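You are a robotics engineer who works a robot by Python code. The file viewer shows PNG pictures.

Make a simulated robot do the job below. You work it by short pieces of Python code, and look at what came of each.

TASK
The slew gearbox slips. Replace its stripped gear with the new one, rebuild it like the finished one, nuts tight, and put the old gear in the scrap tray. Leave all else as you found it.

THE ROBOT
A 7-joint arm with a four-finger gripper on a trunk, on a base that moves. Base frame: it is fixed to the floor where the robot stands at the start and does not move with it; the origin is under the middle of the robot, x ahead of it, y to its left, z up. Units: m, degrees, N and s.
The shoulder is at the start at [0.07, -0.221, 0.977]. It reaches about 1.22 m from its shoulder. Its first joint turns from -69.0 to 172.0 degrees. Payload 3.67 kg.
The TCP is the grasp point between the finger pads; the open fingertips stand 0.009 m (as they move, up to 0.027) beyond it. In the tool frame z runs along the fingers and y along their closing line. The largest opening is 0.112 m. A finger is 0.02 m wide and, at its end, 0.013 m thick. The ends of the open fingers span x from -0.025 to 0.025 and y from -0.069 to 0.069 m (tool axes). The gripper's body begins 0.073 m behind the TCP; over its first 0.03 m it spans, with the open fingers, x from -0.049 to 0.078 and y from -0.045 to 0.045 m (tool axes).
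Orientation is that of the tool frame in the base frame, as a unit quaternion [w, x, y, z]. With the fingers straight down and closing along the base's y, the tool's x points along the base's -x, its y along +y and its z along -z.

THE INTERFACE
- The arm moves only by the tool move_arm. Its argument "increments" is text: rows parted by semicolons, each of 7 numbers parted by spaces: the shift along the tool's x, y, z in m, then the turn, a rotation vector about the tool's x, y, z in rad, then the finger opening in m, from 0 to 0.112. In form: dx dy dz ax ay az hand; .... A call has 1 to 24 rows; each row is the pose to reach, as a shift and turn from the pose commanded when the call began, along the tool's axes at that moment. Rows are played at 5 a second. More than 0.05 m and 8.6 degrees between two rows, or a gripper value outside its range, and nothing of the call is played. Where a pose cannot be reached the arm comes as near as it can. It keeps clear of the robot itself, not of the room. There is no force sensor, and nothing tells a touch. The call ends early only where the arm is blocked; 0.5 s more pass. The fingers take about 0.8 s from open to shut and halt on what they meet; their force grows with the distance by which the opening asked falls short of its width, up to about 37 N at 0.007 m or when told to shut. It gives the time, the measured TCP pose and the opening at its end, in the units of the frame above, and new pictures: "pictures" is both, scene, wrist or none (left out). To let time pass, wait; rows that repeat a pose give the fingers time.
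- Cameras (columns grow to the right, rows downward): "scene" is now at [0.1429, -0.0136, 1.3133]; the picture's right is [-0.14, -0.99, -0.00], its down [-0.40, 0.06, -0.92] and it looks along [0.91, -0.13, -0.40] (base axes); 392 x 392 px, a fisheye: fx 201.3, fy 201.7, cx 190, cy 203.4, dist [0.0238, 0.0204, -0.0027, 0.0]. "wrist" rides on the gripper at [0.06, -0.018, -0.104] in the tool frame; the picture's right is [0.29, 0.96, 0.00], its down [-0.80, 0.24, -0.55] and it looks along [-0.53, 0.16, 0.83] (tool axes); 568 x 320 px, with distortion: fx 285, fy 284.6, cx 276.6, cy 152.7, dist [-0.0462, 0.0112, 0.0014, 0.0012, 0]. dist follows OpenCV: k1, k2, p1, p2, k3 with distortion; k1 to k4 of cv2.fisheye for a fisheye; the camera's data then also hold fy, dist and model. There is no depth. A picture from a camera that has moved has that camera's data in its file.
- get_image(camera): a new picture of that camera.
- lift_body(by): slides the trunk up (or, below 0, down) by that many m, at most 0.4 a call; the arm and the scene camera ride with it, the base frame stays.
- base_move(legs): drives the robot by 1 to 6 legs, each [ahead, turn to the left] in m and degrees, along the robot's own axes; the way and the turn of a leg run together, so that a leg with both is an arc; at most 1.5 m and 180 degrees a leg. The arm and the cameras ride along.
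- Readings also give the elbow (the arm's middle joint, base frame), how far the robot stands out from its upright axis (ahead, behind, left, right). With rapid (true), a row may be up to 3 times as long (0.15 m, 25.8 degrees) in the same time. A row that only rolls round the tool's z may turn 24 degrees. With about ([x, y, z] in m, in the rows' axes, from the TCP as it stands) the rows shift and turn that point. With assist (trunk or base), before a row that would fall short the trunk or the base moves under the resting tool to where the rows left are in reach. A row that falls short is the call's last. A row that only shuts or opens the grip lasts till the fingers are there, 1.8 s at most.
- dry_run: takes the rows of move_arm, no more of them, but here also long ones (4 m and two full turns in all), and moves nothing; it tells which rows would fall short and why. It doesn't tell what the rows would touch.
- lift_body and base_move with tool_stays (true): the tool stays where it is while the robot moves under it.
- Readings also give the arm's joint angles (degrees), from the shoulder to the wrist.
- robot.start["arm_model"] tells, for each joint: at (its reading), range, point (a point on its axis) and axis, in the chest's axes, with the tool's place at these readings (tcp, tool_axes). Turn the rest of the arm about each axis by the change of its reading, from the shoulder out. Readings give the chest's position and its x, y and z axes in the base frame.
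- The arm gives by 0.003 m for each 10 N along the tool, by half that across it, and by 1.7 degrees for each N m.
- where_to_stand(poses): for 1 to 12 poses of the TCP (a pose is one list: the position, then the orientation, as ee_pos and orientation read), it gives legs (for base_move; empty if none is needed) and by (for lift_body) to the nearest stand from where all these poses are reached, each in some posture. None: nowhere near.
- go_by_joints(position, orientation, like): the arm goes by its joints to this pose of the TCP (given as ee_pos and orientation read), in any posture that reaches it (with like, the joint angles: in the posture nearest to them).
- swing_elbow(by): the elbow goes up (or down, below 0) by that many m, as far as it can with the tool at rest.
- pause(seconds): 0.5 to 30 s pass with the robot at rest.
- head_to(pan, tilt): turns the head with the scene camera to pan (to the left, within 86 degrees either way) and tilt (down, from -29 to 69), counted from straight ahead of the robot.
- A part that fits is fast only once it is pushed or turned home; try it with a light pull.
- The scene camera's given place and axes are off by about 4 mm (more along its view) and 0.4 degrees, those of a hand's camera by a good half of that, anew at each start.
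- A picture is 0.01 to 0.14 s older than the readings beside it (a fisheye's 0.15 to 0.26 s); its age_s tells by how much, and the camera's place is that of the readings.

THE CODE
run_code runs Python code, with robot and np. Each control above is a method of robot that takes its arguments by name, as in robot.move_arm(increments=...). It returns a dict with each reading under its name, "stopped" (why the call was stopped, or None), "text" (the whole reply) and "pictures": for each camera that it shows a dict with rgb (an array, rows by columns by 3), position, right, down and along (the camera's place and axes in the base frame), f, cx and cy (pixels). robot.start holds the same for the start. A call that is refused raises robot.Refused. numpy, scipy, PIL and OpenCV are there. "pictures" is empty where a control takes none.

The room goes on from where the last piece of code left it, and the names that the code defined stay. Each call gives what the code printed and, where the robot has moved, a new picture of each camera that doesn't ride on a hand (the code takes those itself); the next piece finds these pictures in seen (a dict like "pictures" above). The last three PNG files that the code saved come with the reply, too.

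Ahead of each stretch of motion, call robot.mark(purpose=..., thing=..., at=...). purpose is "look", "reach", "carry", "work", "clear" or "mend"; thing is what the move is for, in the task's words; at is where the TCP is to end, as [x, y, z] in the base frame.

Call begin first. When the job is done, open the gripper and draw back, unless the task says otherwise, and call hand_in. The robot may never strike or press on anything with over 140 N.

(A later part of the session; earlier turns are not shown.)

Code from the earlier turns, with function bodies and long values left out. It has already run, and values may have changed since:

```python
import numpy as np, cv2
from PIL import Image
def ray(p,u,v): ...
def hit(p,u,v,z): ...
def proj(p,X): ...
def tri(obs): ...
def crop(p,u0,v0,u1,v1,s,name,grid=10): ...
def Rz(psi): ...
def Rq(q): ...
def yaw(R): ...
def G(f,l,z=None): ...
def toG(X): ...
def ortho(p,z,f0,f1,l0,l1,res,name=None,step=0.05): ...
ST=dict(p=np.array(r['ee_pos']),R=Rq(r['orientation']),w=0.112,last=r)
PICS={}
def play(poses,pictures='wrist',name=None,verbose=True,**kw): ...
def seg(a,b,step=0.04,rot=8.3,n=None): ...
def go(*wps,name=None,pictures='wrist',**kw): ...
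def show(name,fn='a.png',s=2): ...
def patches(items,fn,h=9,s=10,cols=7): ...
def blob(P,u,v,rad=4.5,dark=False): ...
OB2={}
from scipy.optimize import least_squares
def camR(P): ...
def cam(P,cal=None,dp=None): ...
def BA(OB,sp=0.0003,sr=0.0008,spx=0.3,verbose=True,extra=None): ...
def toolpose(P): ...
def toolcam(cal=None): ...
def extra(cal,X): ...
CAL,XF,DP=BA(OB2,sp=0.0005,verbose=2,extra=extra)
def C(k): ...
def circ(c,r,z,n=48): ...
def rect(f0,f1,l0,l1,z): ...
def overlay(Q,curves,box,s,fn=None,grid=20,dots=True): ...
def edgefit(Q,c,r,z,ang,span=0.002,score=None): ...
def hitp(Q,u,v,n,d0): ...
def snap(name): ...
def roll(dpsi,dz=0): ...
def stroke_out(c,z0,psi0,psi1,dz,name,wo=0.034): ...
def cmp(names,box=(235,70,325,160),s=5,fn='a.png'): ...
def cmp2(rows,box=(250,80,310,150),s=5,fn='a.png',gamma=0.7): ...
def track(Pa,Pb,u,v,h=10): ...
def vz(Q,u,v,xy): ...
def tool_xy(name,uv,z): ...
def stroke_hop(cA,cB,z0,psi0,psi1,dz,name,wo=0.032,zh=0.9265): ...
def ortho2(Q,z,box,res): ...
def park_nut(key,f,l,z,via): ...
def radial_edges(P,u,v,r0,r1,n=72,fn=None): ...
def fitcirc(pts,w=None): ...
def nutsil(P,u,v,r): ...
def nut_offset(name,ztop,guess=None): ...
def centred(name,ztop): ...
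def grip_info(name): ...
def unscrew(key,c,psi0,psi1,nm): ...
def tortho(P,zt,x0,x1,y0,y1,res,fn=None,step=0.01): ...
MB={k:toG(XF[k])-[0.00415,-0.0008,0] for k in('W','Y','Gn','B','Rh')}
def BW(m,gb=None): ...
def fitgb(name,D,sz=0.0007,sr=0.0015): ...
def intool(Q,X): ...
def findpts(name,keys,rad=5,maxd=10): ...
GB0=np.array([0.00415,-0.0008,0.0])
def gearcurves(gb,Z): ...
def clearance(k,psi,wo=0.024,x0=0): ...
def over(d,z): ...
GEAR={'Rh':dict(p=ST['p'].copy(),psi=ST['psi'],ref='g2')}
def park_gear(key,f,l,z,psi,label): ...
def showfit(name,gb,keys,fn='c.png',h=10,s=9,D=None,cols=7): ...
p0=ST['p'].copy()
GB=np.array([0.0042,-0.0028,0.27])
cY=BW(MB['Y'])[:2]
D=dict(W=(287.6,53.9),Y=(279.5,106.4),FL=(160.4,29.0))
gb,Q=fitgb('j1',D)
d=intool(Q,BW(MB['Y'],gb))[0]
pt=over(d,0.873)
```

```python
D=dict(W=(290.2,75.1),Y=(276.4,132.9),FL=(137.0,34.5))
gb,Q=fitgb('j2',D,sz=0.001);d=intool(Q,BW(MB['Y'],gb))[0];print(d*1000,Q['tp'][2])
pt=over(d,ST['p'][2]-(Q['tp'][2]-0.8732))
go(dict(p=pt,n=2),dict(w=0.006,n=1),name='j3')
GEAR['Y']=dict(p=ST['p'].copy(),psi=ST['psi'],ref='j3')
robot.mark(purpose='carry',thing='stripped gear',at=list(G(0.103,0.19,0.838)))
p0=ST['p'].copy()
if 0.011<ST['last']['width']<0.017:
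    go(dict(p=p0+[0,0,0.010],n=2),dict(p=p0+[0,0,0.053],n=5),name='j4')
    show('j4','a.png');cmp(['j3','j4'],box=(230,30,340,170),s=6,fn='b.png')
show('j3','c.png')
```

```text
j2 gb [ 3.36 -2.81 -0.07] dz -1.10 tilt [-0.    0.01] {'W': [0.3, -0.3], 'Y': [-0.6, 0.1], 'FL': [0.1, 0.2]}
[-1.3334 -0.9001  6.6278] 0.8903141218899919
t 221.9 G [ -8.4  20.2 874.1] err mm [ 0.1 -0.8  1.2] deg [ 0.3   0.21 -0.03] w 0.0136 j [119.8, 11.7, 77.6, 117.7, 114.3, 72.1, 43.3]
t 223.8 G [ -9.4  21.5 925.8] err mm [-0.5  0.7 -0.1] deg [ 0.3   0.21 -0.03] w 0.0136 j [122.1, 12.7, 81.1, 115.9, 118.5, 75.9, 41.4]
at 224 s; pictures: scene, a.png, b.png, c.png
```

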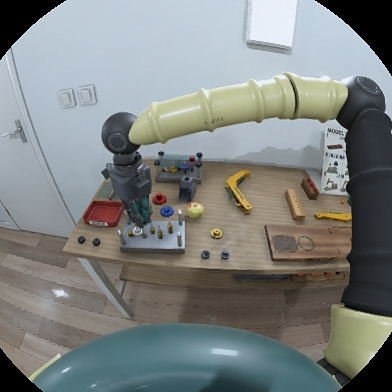

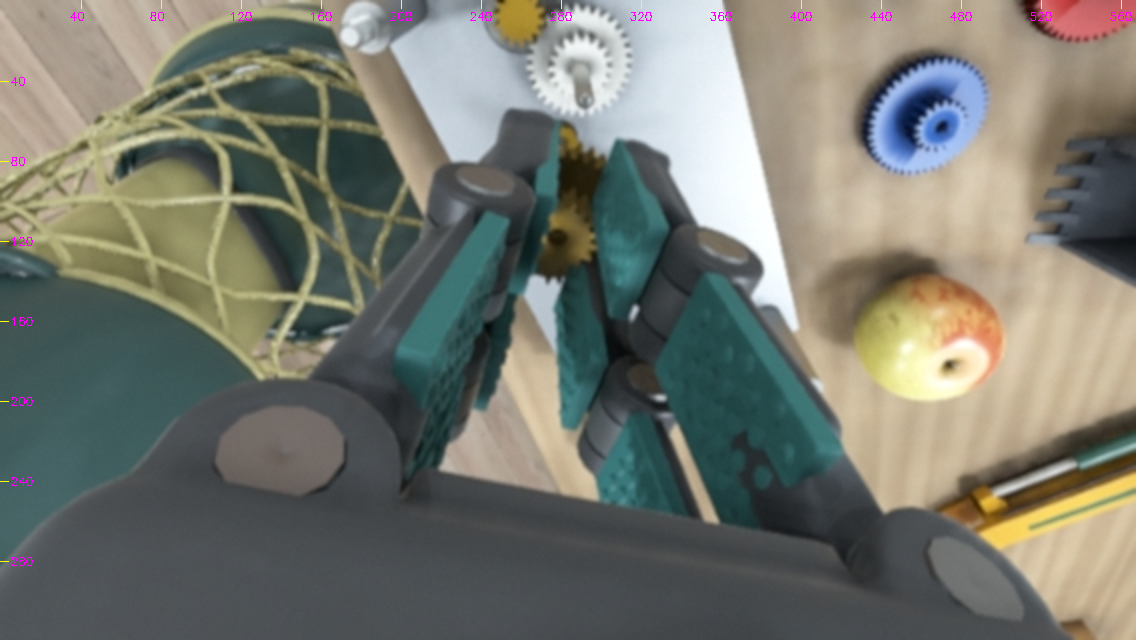

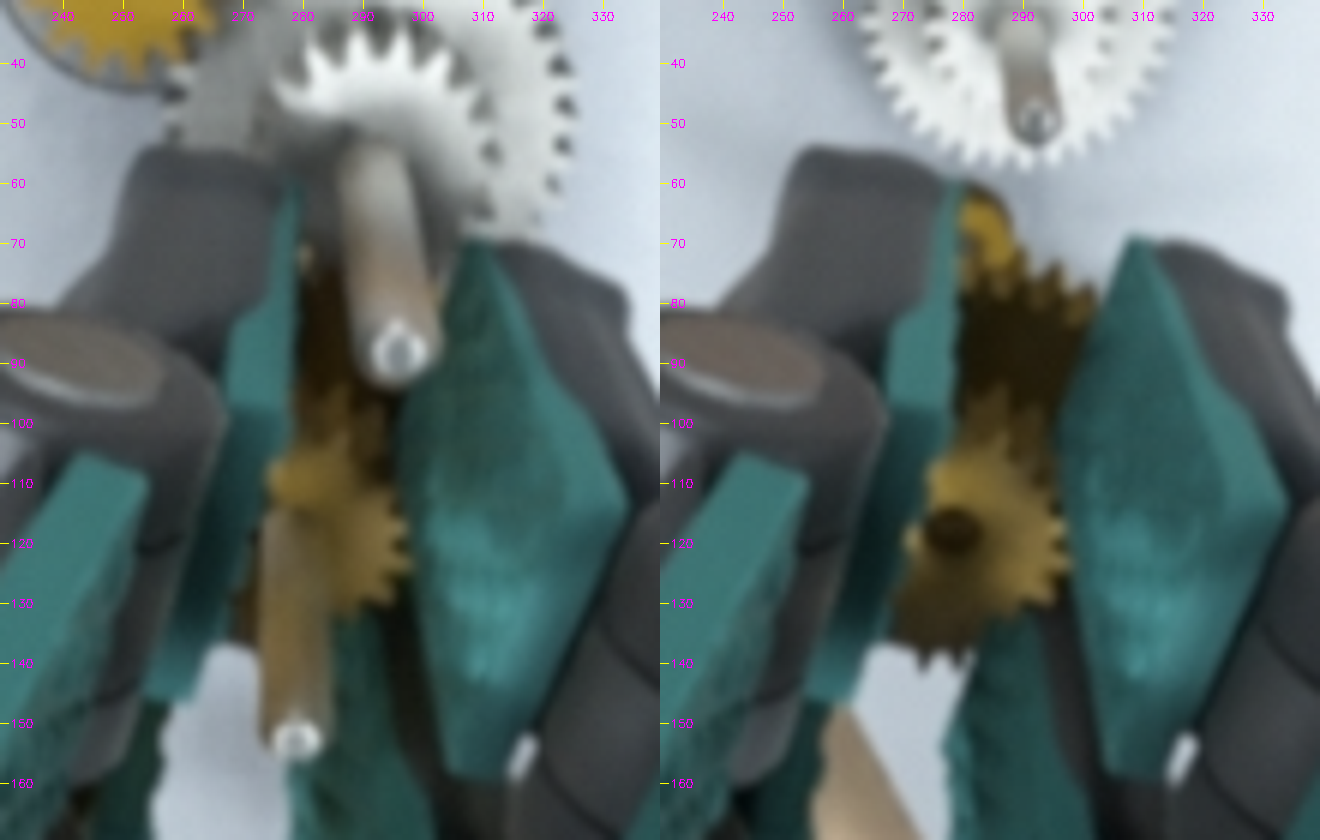

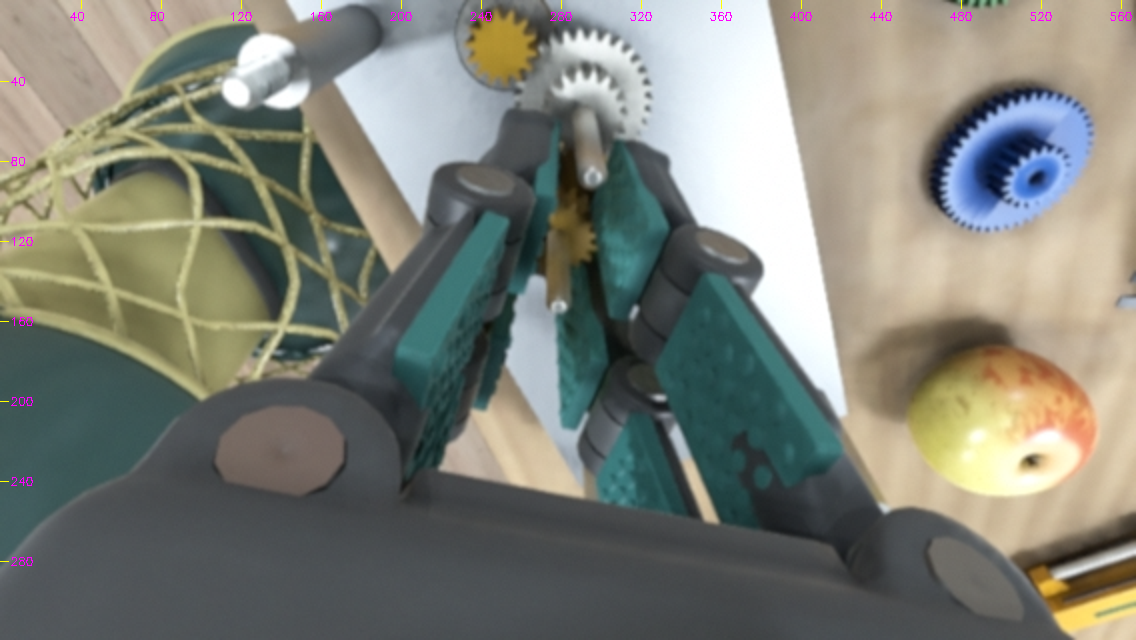

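```python
go(dict(p=p0+[0,0,0.07],n=1),dict(p=G(0.09,0.17,0.94),psi=-118,n=5),dict(p=G(0.103,0.19,0.90),psi=-110.5,n=1),dict(p=G(0.103,0.19,0.852),n=2),dict(p=G(0.103,0.19,0.8375),n=2),name='k1')
robot.mark(purpose='clear',thing='stripped gear',at=list(G(0.103,0.19,0.90)))
go(dict(w=0.028,n=1),dict(p=G(0.103,0.19,0.86),n=1),dict(p=G(0.103,0.188,0.905),n=1),name='k2')
cN=G(0.0266,-0.1985)
robot.mark(purpose='reach',thing='new gear',at=[*cN,0.834])
go(dict(p=G(0.098,0.16,0.942),psi=-114,n=1),dict(p=G(0.035,-0.17,0.94),psi=-140,n=8),dict(p=[*cN,0.905],psi=-146,n=1),dict(p=[*cN,0.862],w=0.028,n=2),name='k3')
show('k2','a.png');show('k3','b.png');crop(PICS['k3'],235,50,325,140,10,'c.png');
```

```text
t 226.3 G [101.9 190.2 839.2] err mm [-1.   0.5  1.7] deg [-0.01  0.41 -0.02] w 0.0136 j [109.5, -6.8, 79.7, 88.1, 110.6, 78.8, -0.3]
t 227.7 G [100.5 190.4 904.3] err mm [-1.7  3.  -0.7] deg [ 0.03  0.16 -0.02] w 0.0276 j [113.1, -6.1, 83.1, 86.9, 113.7, 82.6, -1.2]
t 230.6 G [  25.5 -198.1  862.1] err mm [-0.9  0.7  0.1] deg [ 0.03 -0.11  0.08] w 0.0276 j [117.9, 37.7, 73.7, 127.5, 108.4, 78.1, 28.8]
at 231 s; pictures: scene, a.png, b.png, c.png
```

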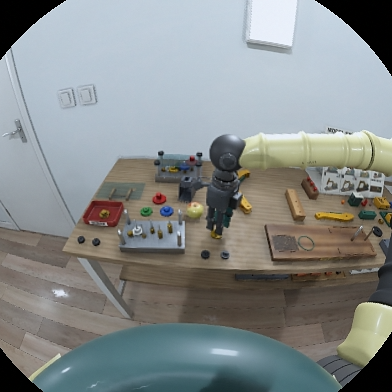

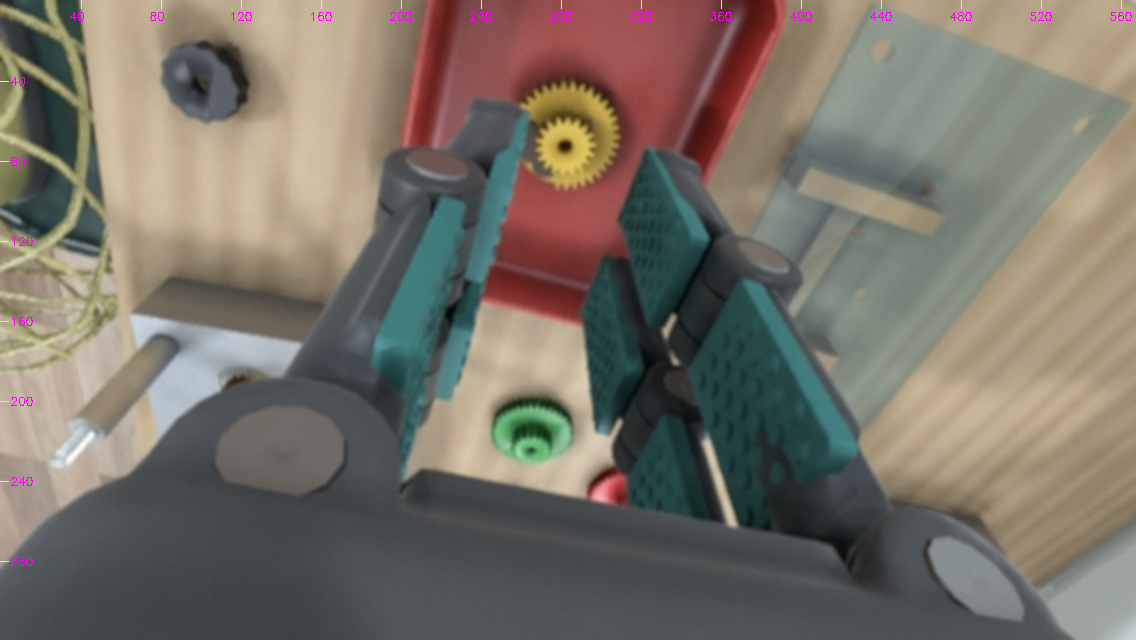

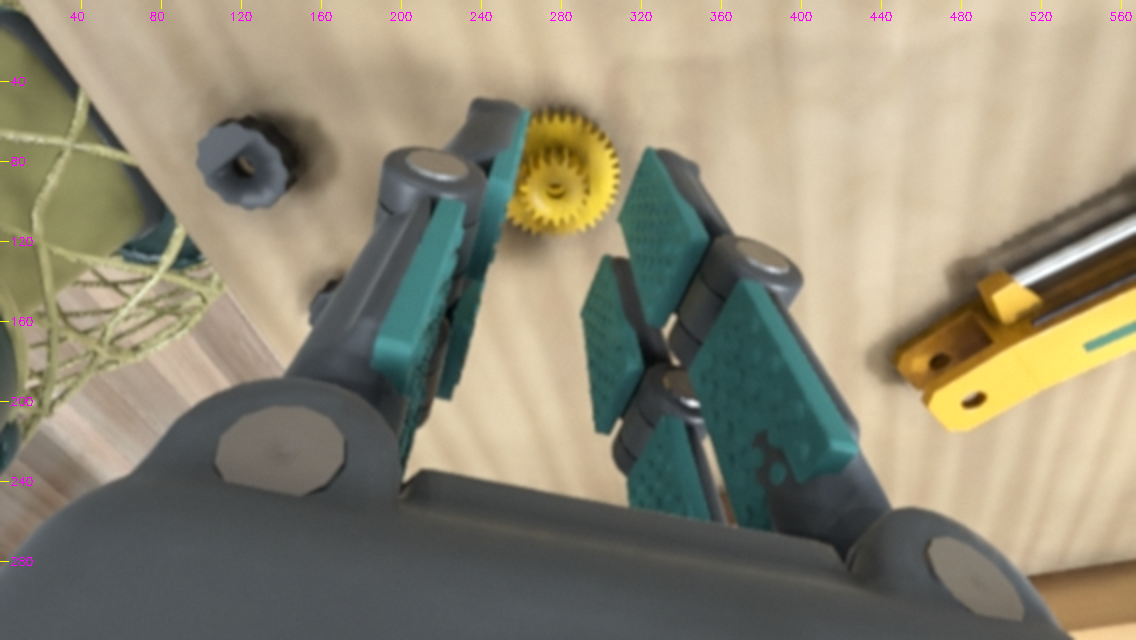

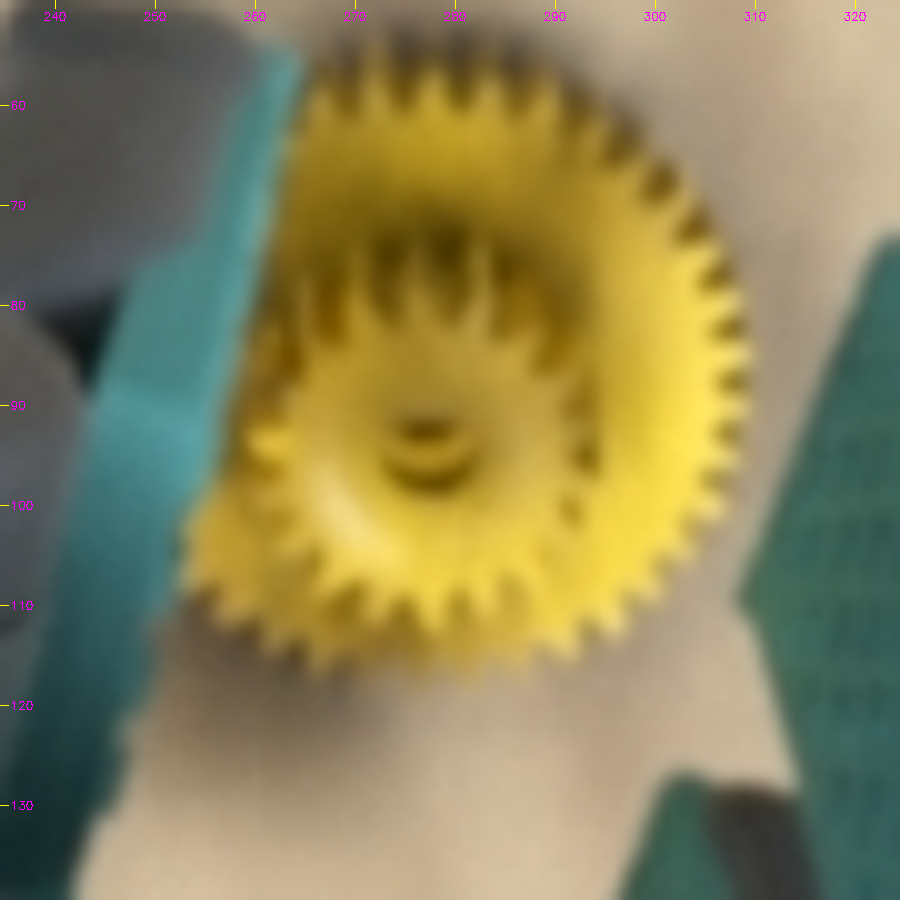

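```python
d,X=tool_xy('k3',(277.3,95.0),0.8145);print(d*1000,toG(X)*1000)
Q=cam(PICS['k3'])
pt=over(d,ST['p'][2]-(Q['tp'][2]-0.834))
go(dict(p=pt,w=0.024,n=3),name='k4')
crop(PICS['k4'],235,60,325,150,10,'c.png')
```

```text
[-0.1448 -0.3388 47.9379] [  25.1864 -197.7544  814.5   ]
t 231.6 G [  27.1 -198.2  835.9] err mm [ 0.7 -0.5  2.3] deg [ 0.03 -0.11  0.08] w 0.0234 j [116.4, 37.4, 71.9, 128.1, 105.7, 76.3, 29.7]
at 232 s; pictures: scene, c.png
```

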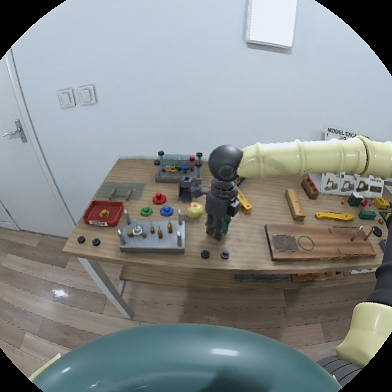

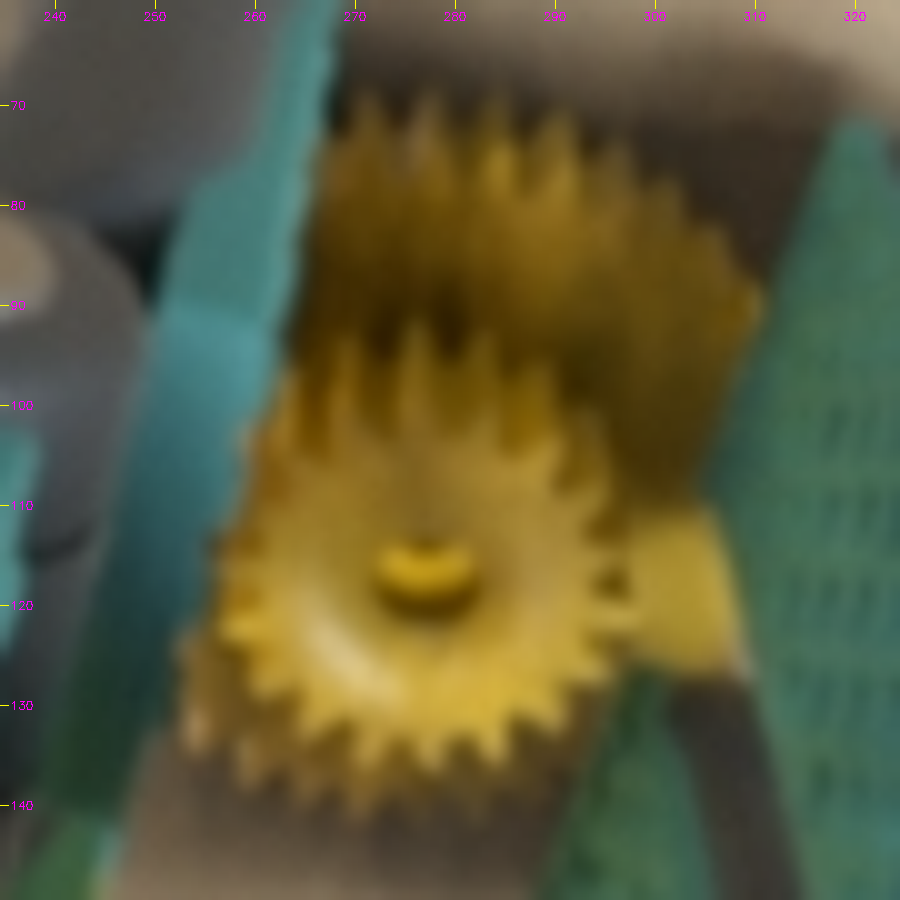

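```python
go(dict(p=ST['p']+[0,0,-0.001],n=1),dict(w=0.006,n=1),name='k5')
GB=np.array([0.0036,-0.0030,0.25])
cY=BW(MB['Y'])[:2]
robot.mark(purpose='carry',thing='new gear',at=[*cY,0.873])
assert 0.011<ST['last']['width']<0.017
p0=ST['p'].copy()
go(dict(p=p0+[0,0,0.02],n=1),dict(p=p0+[0,0,0.065],n=1),dict(p=G(0.022,-0.175,0.938),n=1),dict(p=G(0.0,-0.12,0.948),n=2),dict(p=[*cY,0.944],n=4),dict(p=[*cY,0.927],n=2),name='l1')
show('l1','a.png');cmp(['j4','k5','l1'],box=(250,40,320,150),s=6,fn='b.png')
```

```text
t 232.8 G [  26.9 -198.2  835.4] err mm [ 0.5 -0.4  2.8] deg [-0.11 -0.03  0.08] w 0.0124 j [116.4, 37.3, 71.8, 128.0, 105.8, 76.4, 29.6]
t 235.3 G [ -9.5  22.8 925.2] err mm [-0.3  2.4 -1.8] deg [0.   0.   0.08] w 0.0124 j [122.1, 12.5, 81.1, 115.7, 118.4, 76.0, 41.3]
at 235 s; pictures: scene, a.png, b.png
```

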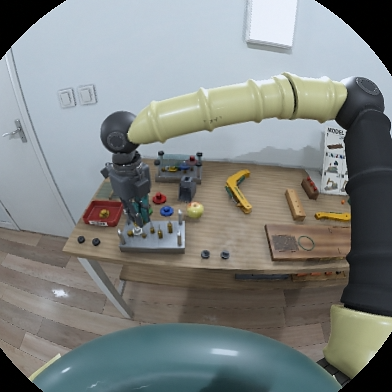

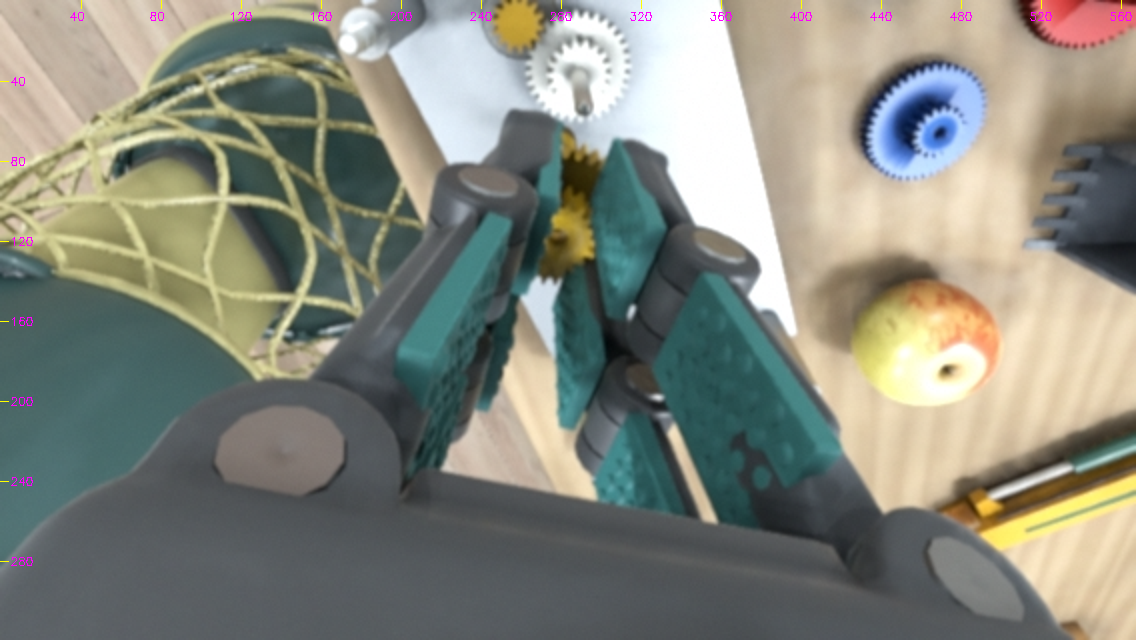

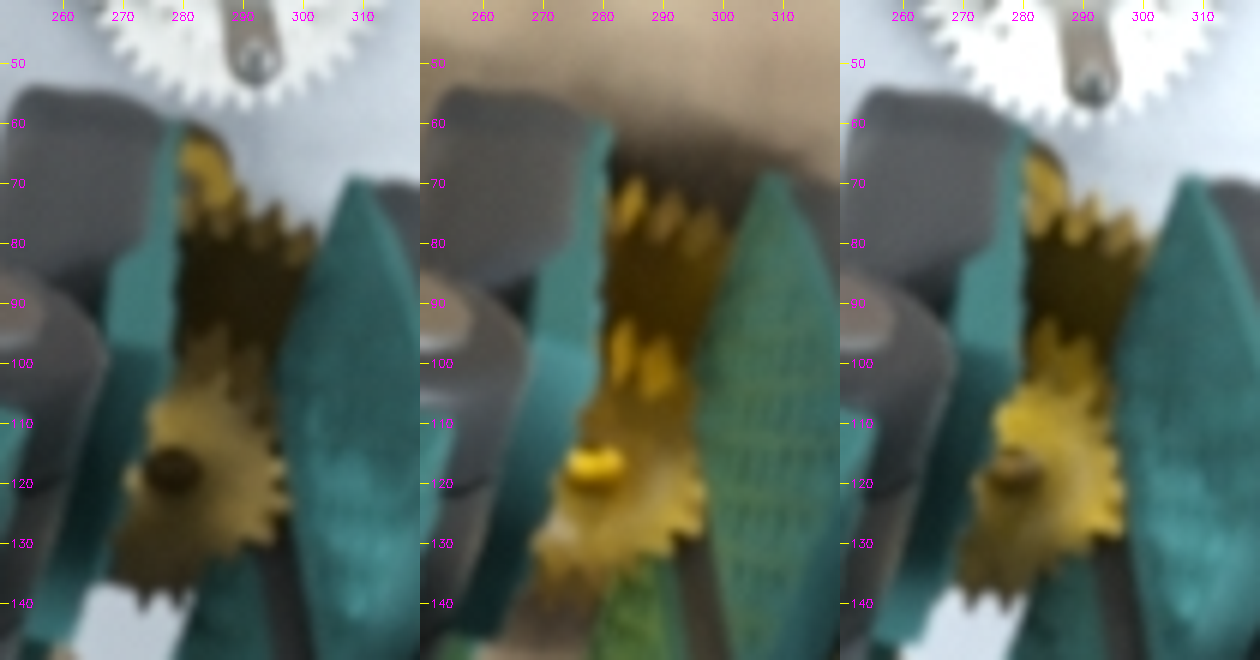

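```python
Dj3=dict(W=blob(PICS['j3'],295.8,87.8,7),Y=blob(PICS['j3'],278.9,152.8,6),FL=blob(PICS['j3'],118,45,9.5))
gb,Q=fitgb('j3',Dj3,sz=0.002);print('j3',intool(Q,BW(MB['Y'],gb))*1000,Q['tp'][2]);a=showfit('j3',gb,['W','Y','FL'],cols=3,h=14,s=10)
Dl=dict(W=(291.6,53.3),FL=blob(PICS['l1'],174,21.5,7.5))
gb,Q=fitgb('l1',Dl,sz=0.002);print('l1',intool(Q,BW(MB['Y'],gb))*1000,Q['tp'][2]);b=showfit('l1',gb,['W','FL','BR'],cols=3,h=14,s=10)
Image.fromarray(np.vstack([a,b])).save('c.png')
def basecurves(gb):
    def R_(f,l,z): 
        cs=[(-f,-l),(-f,l),(f,l),(f,-l),(-f,-l)]
        return np.vstack([BW(np.c_[np.linspace(cs[i],cs[i+1],25),np.full(25,z)],gb) for i in range(4)])
    M=[(R_(.0528,.095,.826),(255,0,0))]
    for k in('FL','FR','BL','BR'): M+=[(circ(BW(MB[k],gb),.005,.826,16),(255,0,0)),(circ(BW(MB[k],gb),.005,.877,16),(0,255,0))]
    c=BW(MB['W'],gb);M+=[(circ(c,.017,.834,60),(255,0,0)),(circ(c,.010,.845,36),(0,200,255))]
    for k,z in(('Y',.8375),('Gn',.8465),('B',.8555),('Rh',.8645)): M+=[(circ(BW(MB[k],gb),.005,z,16),(0,0,255))]
    return M
overlay(Q,basecurves(gb),(150,0,430,220),5,'a.png');
```

```text
j3 gb [ 2.72 -3.53 -0.23] dz -0.56 tilt [ 0.01 -0.02] {'W': [-0.4, 2.6], 'Y': [1.0, -0.8], 'FL': [-0.1, -0.2]}
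j3 [[ -0.5626   0.0051 -10.015 ]] 0.8736810013979716
l1 gb [ 2.5  -2.87 -0.3 ] dz 0.10 tilt [0. 0.] {'W': [0.0, -0.0], 'FL': [-0.0, 0.0]}
l1 [[-1.4652  1.1154 41.8293]] 0.9255266257766058
at 235 s; pictures: c.png, a.png
```

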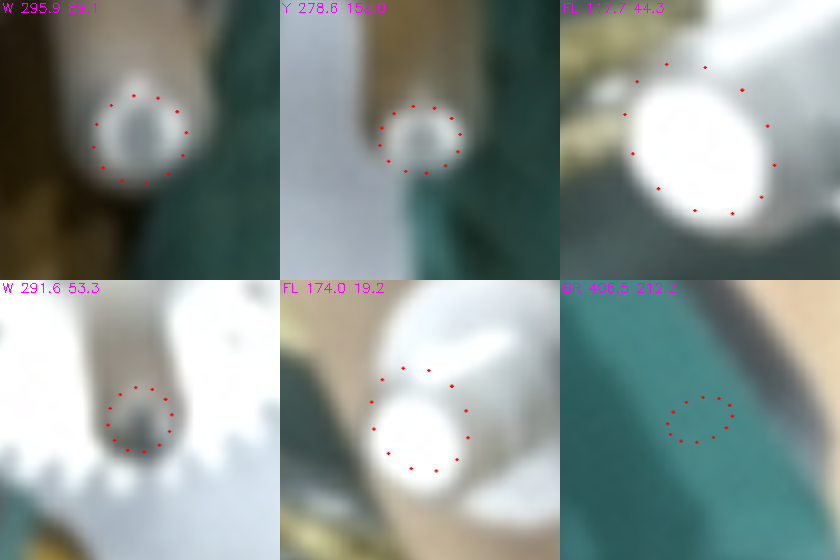

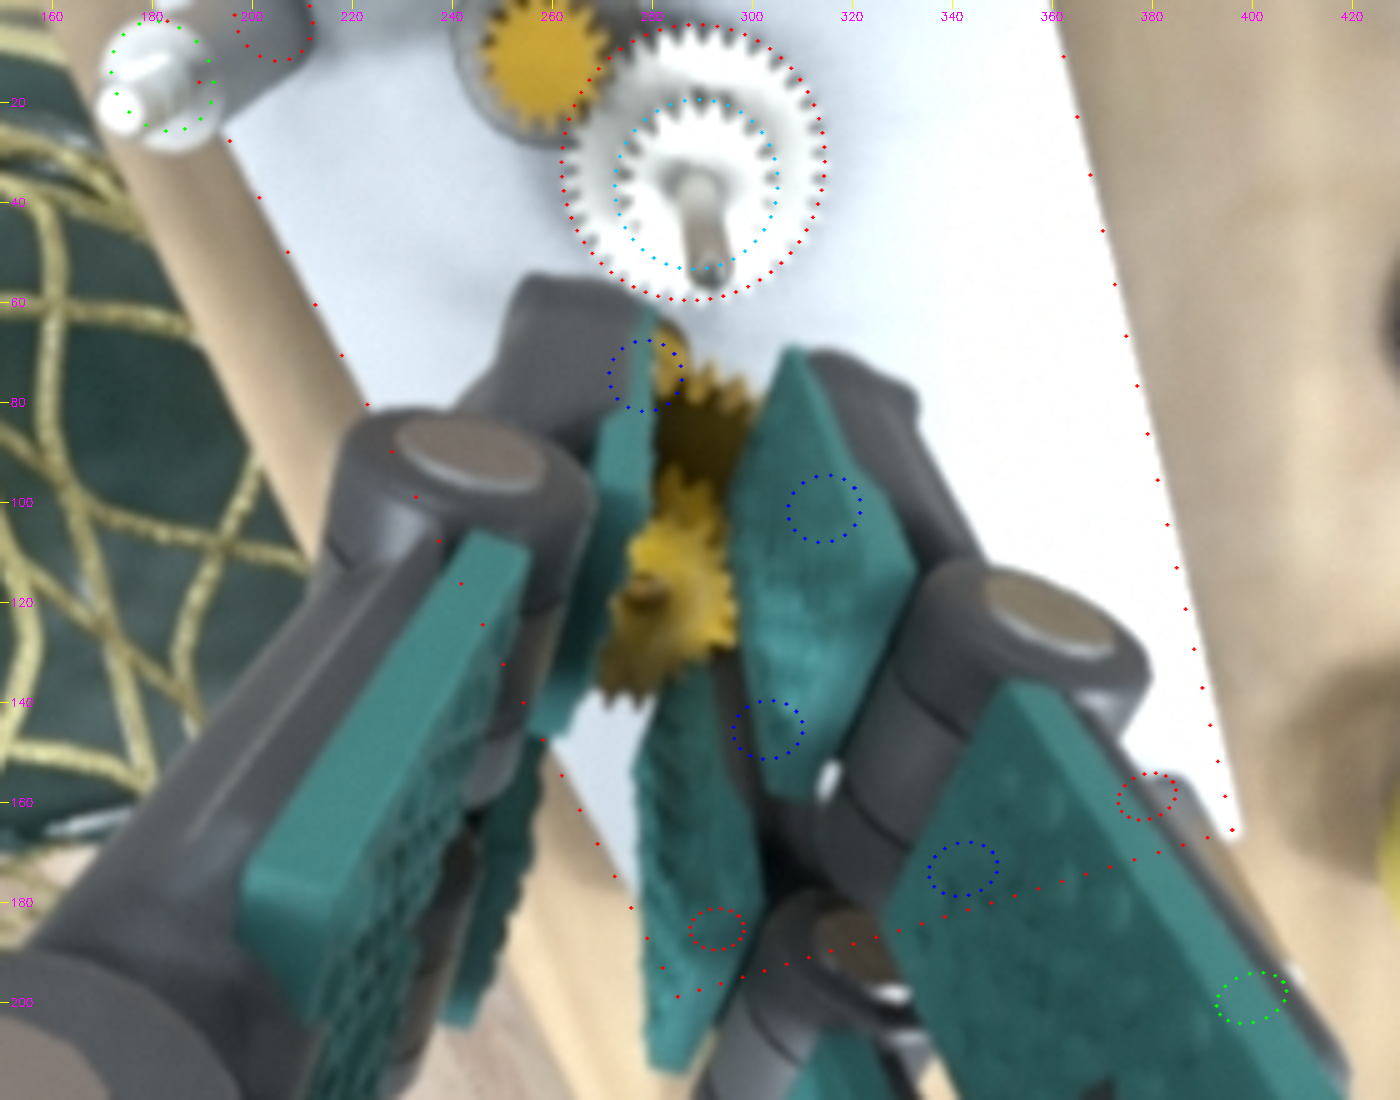

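```python
MK={k:{f:v for f,v in d.items() if f!='N'} for k,d in OB2.items()}
MK['e1']=findpts('e1',['W','Y','Gn','B'])
MK['g1']=dict(findpts('g1',['Gn','B','Rh','BR']),FR=(178.8,64.8))
MK['h1']=findpts('h1',['Y','Gn','B','BR'])
MK['i1']=dict(findpts('i1',['Y','Gn']),W=(359.6,61.1),BL=(460.0,92.3),FR=(98.9,121.4))
MK['j1']=dict(W=(287.6,53.9),Y=(279.5,106.4),FL=(160.4,29.0))
MK['j2']=dict(W=(290.2,75.1),Y=(276.4,132.9),FL=(137.0,34.5))
MK['j3']=dict(W=(295.9,88.3),Y=(278.7,152.9),FL=(117.8,45.5))
print({k:{f:np.round(v,1).tolist() for f,v in d.items()} for k,d in MK.items() if k in('e1','g1','h1','i1')})
def modelBA(MK):
    ks=list(MK);sh=['W','Y','Gn','B','Rh']
    def un(x):
        M={k:MB[k].copy() for k in MB}
        for i,k in enumerate(sh): M[k][:2]=x[2*i:2*i+2]; M[k][2]=x[10] if k!='Rh' else x[11]
        for k in('FL','FR','BL','BR'): M[k]=np.array([np.sign(MB[k][0])*x[12],np.sign(MB[k][1])*x[13],0.890])
        return M,x[14:20],x[20:].reshape(-1,6)
    def res(x,det=False):
        M,cal,pp=un(x);o=[extra(cal,None),cal[:3]/0.002,cal[3:]/0.004];E={}
        for k,p_ in zip(ks,pp):
            Q=cam(PICS[k],cal,np.array([0,0,p_[3],p_[4],p_[5],0]));ff=list(MK[k])
            e=proj(Q,BW([M[f] for f in ff],p_[:3]*[1,1,100]))-np.array([MK[k][f] for f in ff]);E[k]=dict(zip(ff,e.round(1).tolist()))
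            g0=GB0 if k[0] in'on' else GB
            o+=[e.ravel()/0.3,[(p_[0]-g0[0])/0.0008,(p_[1]-g0[1])/0.0008,(p_[2]*100-g0[2])/0.25,p_[3]/0.0008,p_[4]/0.0012,p_[5]/0.0012]]
        o.append([(np.linalg.norm(M[a][:2]-M[b][:2])-d_)/0.0002 for a,b,d_ in(('W','Y',.0271),('Y','Gn',.0291),('Gn','B',.0311),('B','Rh',.0341))])
        return E if det else np.concatenate(o)
    x0=np.concatenate([np.ravel([MB[k][:2] for k in sh]),[.8838,.8933,.04,.082],CAL,np.ravel([[GB[0],GB[1],0,0,0,0] for k in ks])])
    s=least_squares(res,x0,x_scale=0.001,loss='soft_l1',f_scale=1.5)
    M,cal,pp=un(s.x);E=res(s.x,True)
    for k,p_ in zip(ks,pp): print(k,(p_*[1000,1000,100,1000,57.3,57.3]).round(2),E[k])
    print({k:(v*1000).round(2).tolist() for k,v in M.items()},cal[:3]*1000,np.degrees(cal[3:]))
    return M,cal
M2,cal2=modelBA(MK)
```

```text
{'e1': {'W': [314.3, 18.1], 'Y': [267.5, 56.3], 'Gn': [286.2, 109.0], 'B': [242.9, 140.1]}, 'g1': {'Gn': [359.0, 31.5], 'B': [297.7, 34.6], 'Rh': [278.0, 101.8], 'BR': [274.4, 163.7], 'FR': [178.8, 64.8]}, 'h1': {'Y': [239.6, 11.6], 'Gn': [294.6, 47.0], 'B': [280.1, 106.3], 'BR': [404.0, 163.2]}, 'i1': {'Y': [303.3, 57.2], 'Gn': [278.0, 108.9], 'W': [359.6, 61.1], 'BL': [460.0, 92.3], 'FR': [98.9, 121.4]}}
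o0 [ 3.97 -1.47  0.1  -0.53  0.03 -0.02] {'FL': [0.1, -0.0], 'BL': [0.1, 0.1], 'FR': [0.2, -0.0], 'W': [0.0, 0.2], 'Y': [-0.4, -0.3]}
o1 [ 4.98 -0.8   0.12 -0.94  0.05 -0.01] {'FL': [0.1, -0.1], 'BL': [0.6, 0.6], 'FR': [0.4, 0.3], 'BR': [-0.3, -1.0], 'W': [-0.2, -0.3], 'Y': [-0.1, -0.0], 'Gn': [-0.0, -0.0], 'B': [-0.2, 0.2], 'Rh': [0.1, -0.1]}
o2 [ 3.76 -0.71  0.07  0.69 -0.    0.01] {'FR': [-0.5, 0.1], 'BR': [0.0, -0.2], 'Y': [0.2, 0.1], 'Gn': [-0.1, -0.0], 'B': [-0.1, -0.0], 'Rh': [0.4, 0.1]}
o3 [ 4.05 -0.98  0.09  0.37  0.   -0.  ] {'FR': [-0.1, 0.1], 'W': [-0.0, 0.1], 'Y': [-0.1, -0.0], 'Gn': [0.1, -0.1], 'B': [-0.1, -0.1], 'Rh': [0.1, 0.0]}
o4 [ 4.61 -1.01  0.06  0.52  0.   -0.  ] {'FR': [0.1, 0.0], 'B': [-0.1, -0.1], 'Rh': [-0.1, 0.1]}
n1 [ 4.17 -1.05  0.02  0.1   0.   -0.  ] {'FR': [-0.0, 0.0]}
e1 [ 3.57 -2.95  0.18 -0.57  0.    0.  ] {'W': [-0.1, 0.1], 'Y': [0.0, 0.0], 'Gn': [0.1, -0.1], 'B': [0.0, -0.0]}
g1 [ 3.74 -3.57  0.25  0.56 -0.   -0.  ] {'Gn': [0.1, 0.1], 'B': [0.1, -0.1], 'Rh': [-0.0, -0.3], 'BR': [-0.1, 0.2], 'FR': [-0.0, 0.2]}
h1 [ 4.29 -2.84  0.19  0.19  0.01  0.01] {'Y': [-0.0, -0.3], 'Gn': [0.1, 0.2], 'B': [-0.1, 0.4], 'BR': [-0.0, -0.3]}
i1 [ 5.72 -2.12  0.23 -0.04 -0.03  0.04] {'Y': [-0.0, -0.0], 'Gn': [0.2, -0.2], 'W': [0.2, 0.1], 'BL': [-0.2, -0.1], 'FR': [-0.2, 0.2]}
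j1 [ 3.39 -3.77  0.41 -0.19 -0.   -0.  ] {'W': [0.1, -0.0], 'Y': [-0.1, 0.0], 'FL': [0.0, -0.0]}
j2 [ 3.56 -2.79  0.04 -0.89  0.    0.  ] {'W': [0.2, -0.5], 'Y': [-0.4, 0.1], 'FL': [0.1, 0.2]}
j3 [ 3.26 -3.46  0.29 -0.15 -0.   -0.  ] {'W': [-0.2, 0.3], 'Y': [0.4, -0.2], 'FL': [-0.0, -0.1]}
{'W': [3.4, 46.0, 884.04], 'Y': [-12.08, 23.79, 884.04], 'Gn': [4.73, 0.03, 884.04], 'B': [-13.05, -25.38, 884.04], 'Rh': [6.59, -53.29, 893.6], 'FL': [-40.07, 82.11, 890.0], 'FR': [-40.07, -82.11, 890.0], 'BL': [40.07, 82.11, 890.0], 'BR': [40.07, -82.11, 890.0]} [-1.2803 -0.72    0.5548] [-0.0841 -0.2529  0.1336]
at 235 s; pictures: none, as the robot has not moved
```

```python
MB=M2;CAL=cal2;TC=toolcam()
def fitgb(name,D,sz=0.0008,sr=0.0012,sa=0.3):
    P=PICS[name];ks=list(D);uv=np.array([D[k] for k in ks])
    def res(x):
        Q=cam(P,dp=np.array([0,0,x[3],x[4],x[5],0]))
        return np.concatenate([(proj(Q,BW([MB[k] for k in ks],x[:3]*[1,1,100]))-uv).ravel()/0.3,[x[3]/sz,x[4]/sr,x[5]/sr,(x[2]*100-GB[2])/sa]])
    s=least_squares(res,[GB[0],GB[1],GB[2]/100,0,0,0],x_scale=0.001,loss='soft_l1',f_scale=2);x=s.x
    gb=x[:3]*[1,1,100];dp=np.array([0,0,x[3],x[4],x[5],0]);DP[name]=dp
    Q=cam(P,dp=dp)
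    print(name,'gb',(gb*[1000,1000,1]).round(2),'dz %.2f'%(x[3]*1000),'tilt',np.degrees(x[4:]).round(2),dict(zip(ks,(res(x)[:2*len(ks)]*.3).reshape(-1,2).round(1).tolist())))
    return gb,Q
gb,Q=fitgb('j3',MK['j3']);m=MB['Y'].copy();print('j3 tip',intool(Q,BW(m,gb))*1000);m[2]=0.8375;print('j3 foot',intool(Q,BW(m,gb))*1000)
for z in(.019,.0195,.020): print('bore',hitp(TC,278.3,118.0,[0,0,1],z)*1000)
gb,Q=fitgb('l1',dict(W=(291.4,53.8),FL=(173.6,21.7)));d=intool(Q,BW(MB['Y'],gb))[0];print('l1',d*1000,Q['tp'][2])
```

```text
j3 gb [ 3.23 -3.47  0.28] dz -0.14 tilt [-0. -0.] {'W': [-0.3, 0.3], 'Y': [0.4, -0.2], 'FL': [-0.0, -0.1]}
j3 tip [[-0.3543  0.1833 -9.9365]]
j3 foot [[-0.358   0.4397 36.5995]]
bore [ 0.1406 -0.1091 19.    ]
bore [-0.1014 -0.0326 19.5   ]
bore [-0.3435  0.0439 20.    ]
l1 gb [ 2.94 -3.2   0.46] dz 0.15 tilt [-0. -0.] {'W': [-0.0, 0.1], 'FL': [-0.0, -0.1]}
l1 [-1.7189  1.4348 41.5455] 0.9255844186258375
at 235 s; pictures: none, as the robot has not moved
```

```python
XC=np.array([-0.00025,0.00015])
go(dict(p=over(d,ST['p'][2]-0.002),n=1),name='l2')
def follow(a,b,D,h=7):
    o={}
    for k,uv in D.items():
        t=track(PICS[a],PICS[b],*uv,h=h)
        if t[2]>0.9: o[k]=(uv[0]+t[0],uv[1]+t[1])
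        else: print('lost',k,t)
    return o
MK['l1']=dict(W=(291.4,53.8),FL=(173.6,21.7))
MK['l2']=follow('l1','l2',MK['l1'])
gb,Q=fitgb('l2',MK['l2']);d=intool(Q,BW(MB['Y'],gb))[0];print('l2',d*1000,Q['tp'][2]);showfit('l2',gb,['W','FL'],cols=2,h=14,s=10);
```

```text
t 235.8 G [ -8.1  20.  924.1] err mm [ 0.7  1.2 -0.9] deg [0.   0.   0.08] w 0.0124 j [122.1, 12.7, 81.0, 116.0, 118.2, 75.9, 41.3]
l2 gb [ 3.57 -2.75  0.33] dz 0.43 tilt [ 0. -0.] {'W': [0.1, 0.1], 'FL': [-0.1, -0.0]}
l2 [ 0.0355 -0.2594 40.4592] 0.9244952140395529
at 236 s; pictures: scene, c.png
```

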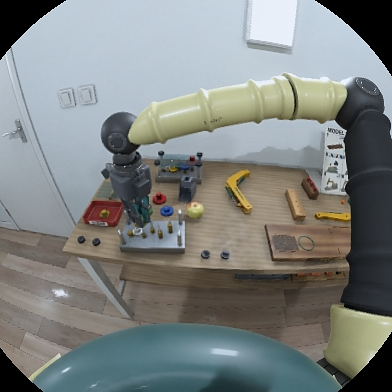

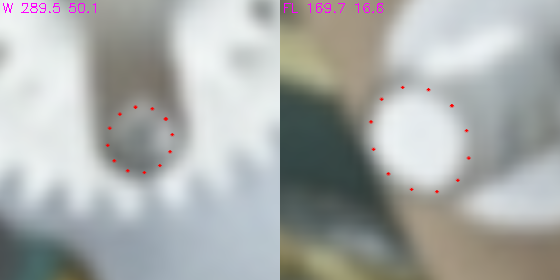

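```python
pt=over(d,0);pt=ST['p']+0.6*(pt-ST['p']);pt[2]=ST['p'][2]-0.009
go(dict(p=pt,n=3),name='l3')
def follow(a,b,D,h=7,keys=None):
    """track marks from picture a to b, starting from the place predicted by the poses"""
    o={};A,B_=PICS[a],PICS[b]
    ga=cv2.cvtColor(A['rgb'],cv2.COLOR_RGB2GRAY).astype(np.float32);gb_=cv2.cvtColor(B_['rgb'],cv2.COLOR_RGB2GRAY).astype(np.float32)
    Qa,Qb=cam(A),cam(B_)
    for k,uv in D.items():
        X=hit(Qa,*uv,MB[k][2]);g=proj(Qb,X)[0];sc=np.linalg.norm(X-Qb['position'])/np.linalg.norm(X-Qa['position'])
        up=4;n=h*up
        T=cv2.warpAffine(ga,np.array([[sc/up,0,uv[0]-n*sc/up],[0,sc/up,uv[1]-n*sc/up]]),(2*n+1,2*n+1),flags=cv2.INTER_CUBIC|cv2.WARP_INVERSE_MAP,borderMode=cv2.BORDER_REPLICATE)
        m=n+7*up
        I=cv2.warpAffine(gb_,np.array([[1/up,0,g[0]-m/up],[0,1/up,g[1]-m/up]]),(2*m+1,2*m+1),flags=cv2.INTER_CUBIC|cv2.WARP_INVERSE_MAP,borderMode=cv2.BORDER_REPLICATE)
        Rr=cv2.matchTemplate(I,T,cv2.TM_CCOEFF_NORMED);_,mx,_,loc=cv2.minMaxLoc(Rr)
        if mx>0.7: o[k]=(g[0]+(loc[0]-7*up)/up,g[1]+(loc[1]-7*up)/up)
        else: print('lost',k,mx)
    return o
MK['l3']=follow('l2','l3',MK['l2'],h=6)
gb,Q=fitgb('l3',MK['l3']);d=intool(Q,BW(MB['Y'],gb))[0];print('l3',d*1000,Q['tp'][2]);showfit('l3',gb,['W','FL'],cols=2,h=14,s=10)
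cmp(['l2','l3'],box=(250,40,320,150),s=7,fn='b.png')
```

```text
t 236.7 G [ -8.7  20.8 916. ] err mm [0.4 1.8 0. ] deg [0.   0.   0.08] w 0.0124 j [121.7, 12.6, 80.5, 116.3, 117.6, 75.3, 41.5]
l3 gb [ 3.05 -3.    0.29] dz 0.27 tilt [ 0. -0.] {'W': [0.0, 0.0], 'FL': [-0.0, -0.0]}
l3 [-0.3902 -0.2339 32.1549] 0.916190109448556
at 237 s; pictures: scene, c.png, b.png
```

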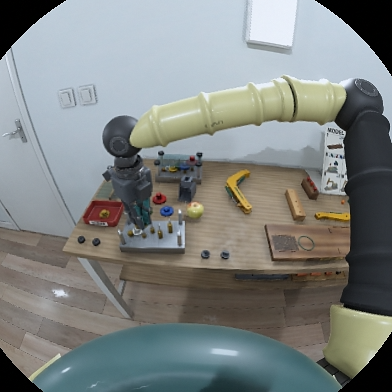

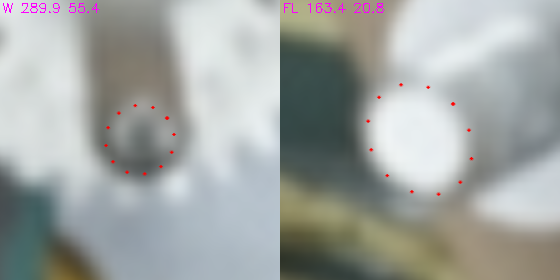

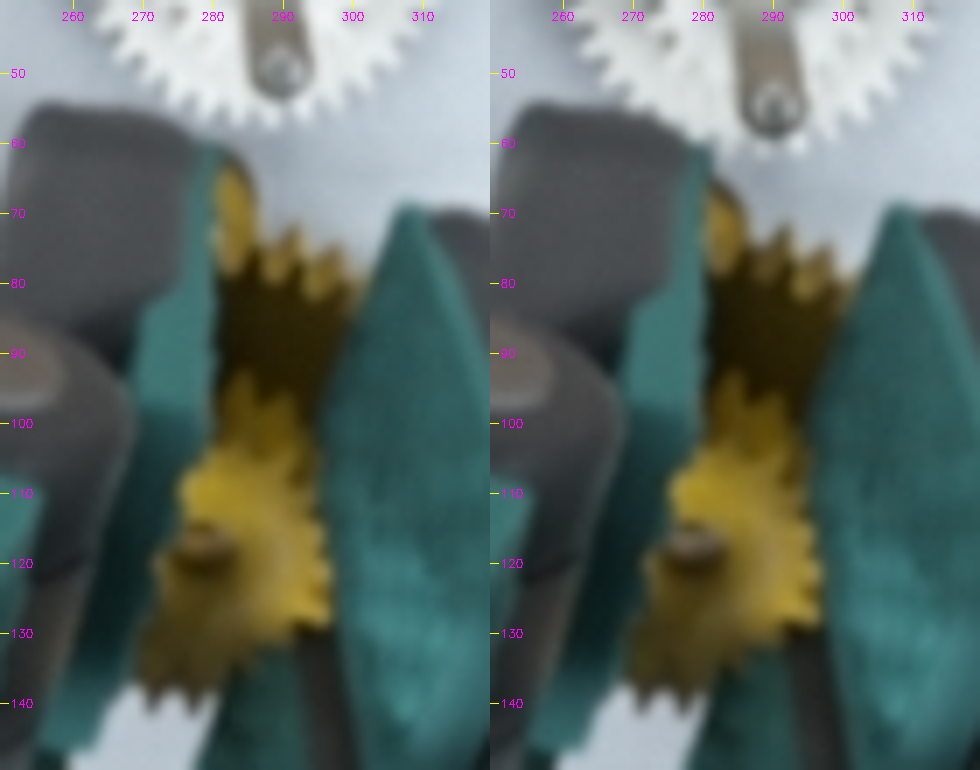

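```python
go(dict(p=ST['p']-[0,0,0.0325],psi=-142.3,n=5),name='l4')
MK['l4']=follow('j2','l4',dict(MK['j2']),h=6)
gb,Q=fitgb('l4',MK['l4']);d=intool(Q,BW(MB['Y'],gb))[0];print('l4',d*1000,Q['tp'][2]);showfit('l4',gb,['W','Y','FL'],cols=3,h=14,s=10)
cmp(['j3','l4'],box=(250,20,330,160),s=7,fn='b.png')
```

```text
t 238.0 G [ -7.3  19.7 884.7] err mm [1.4 0.4 1.2] deg [ 0.51 -0.07 -0.14] w 0.0124 j [119.2, 12.4, 79.3, 117.5, 114.4, 73.7, 39.8]
lost Y 0.6982347965240479
l4 gb [ 3.82 -2.87 -0.27] dz -0.66 tilt [0. 0.] {'W': [-0.0, -0.2], 'FL': [0.0, 0.1]}
l4 [-0.0177 -0.5155  0.3257] 0.8843594185481803
at 238 s; pictures: scene, c.png, b.png
```

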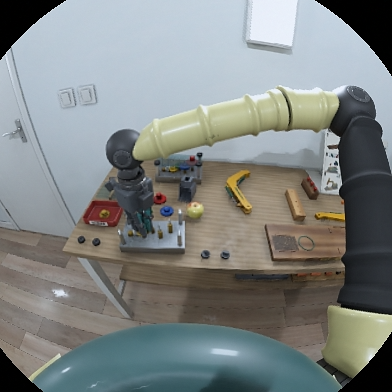

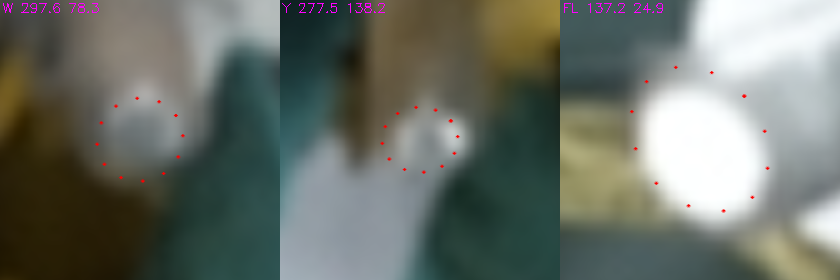

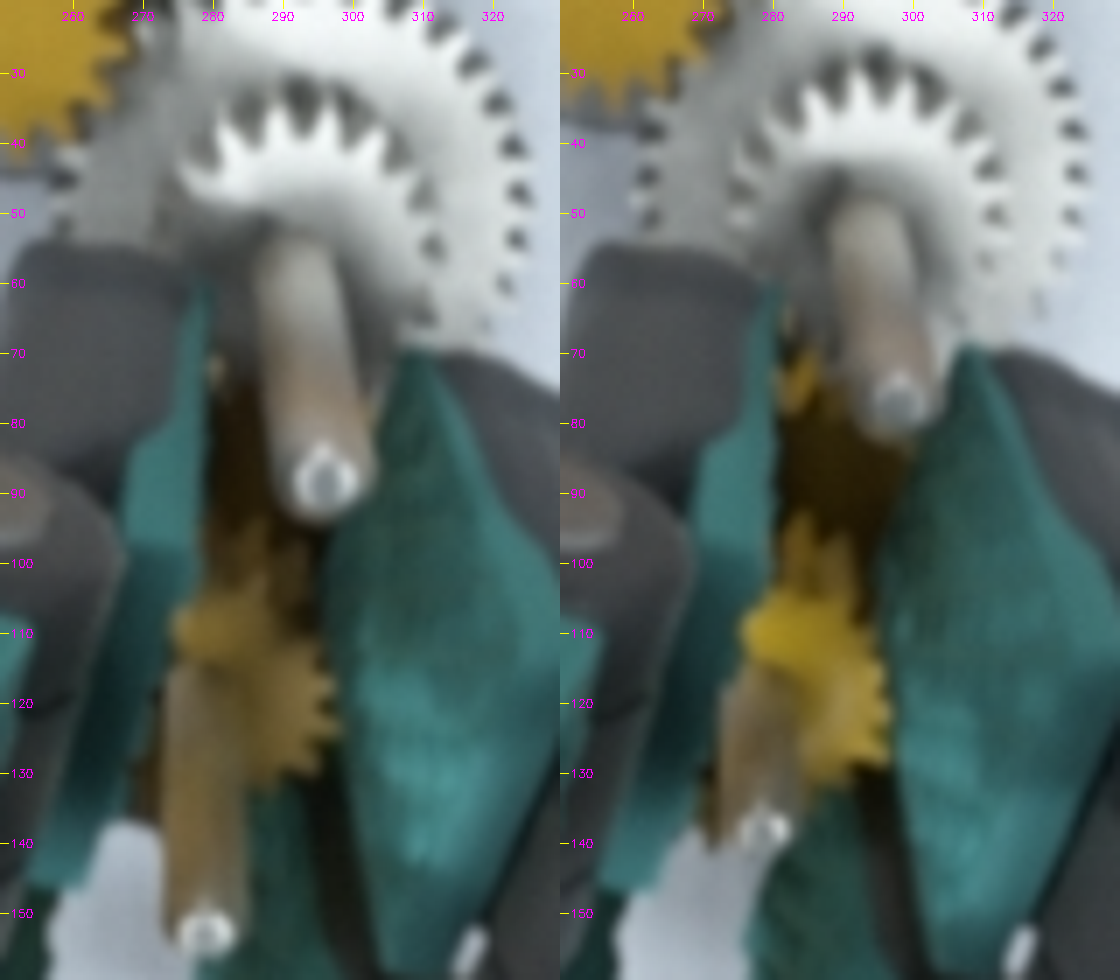

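```python
robot.mark(purpose='work',thing='new gear',at=[*ST['p'][:2],0.873])
go(dict(p=ST['p']-[0,0,0.0065],n=2),name='l5')
uv=blob(PICS['l5'],278.5,147,6);print(uv,hitp(TC,*uv,[1,0,0],-0.00035)*1000)
cmp(['l4','l5','j3'],box=(250,20,330,160),s=5,fn='b.png')
```

```text
t 238.7 G [ -7.9  21.5 876.6] err mm [ 1.4  2.3 -0.4] deg [ 0.51 -0.07 -0.14] w 0.0124 j [118.9, 12.2, 78.9, 117.7, 113.8, 73.3, 40.0]
(np.float64(277.7890635031016), np.float64(147.55745066641654)) [-0.35   -0.3313 -6.4064]
at 239 s; pictures: scene, b.png
```

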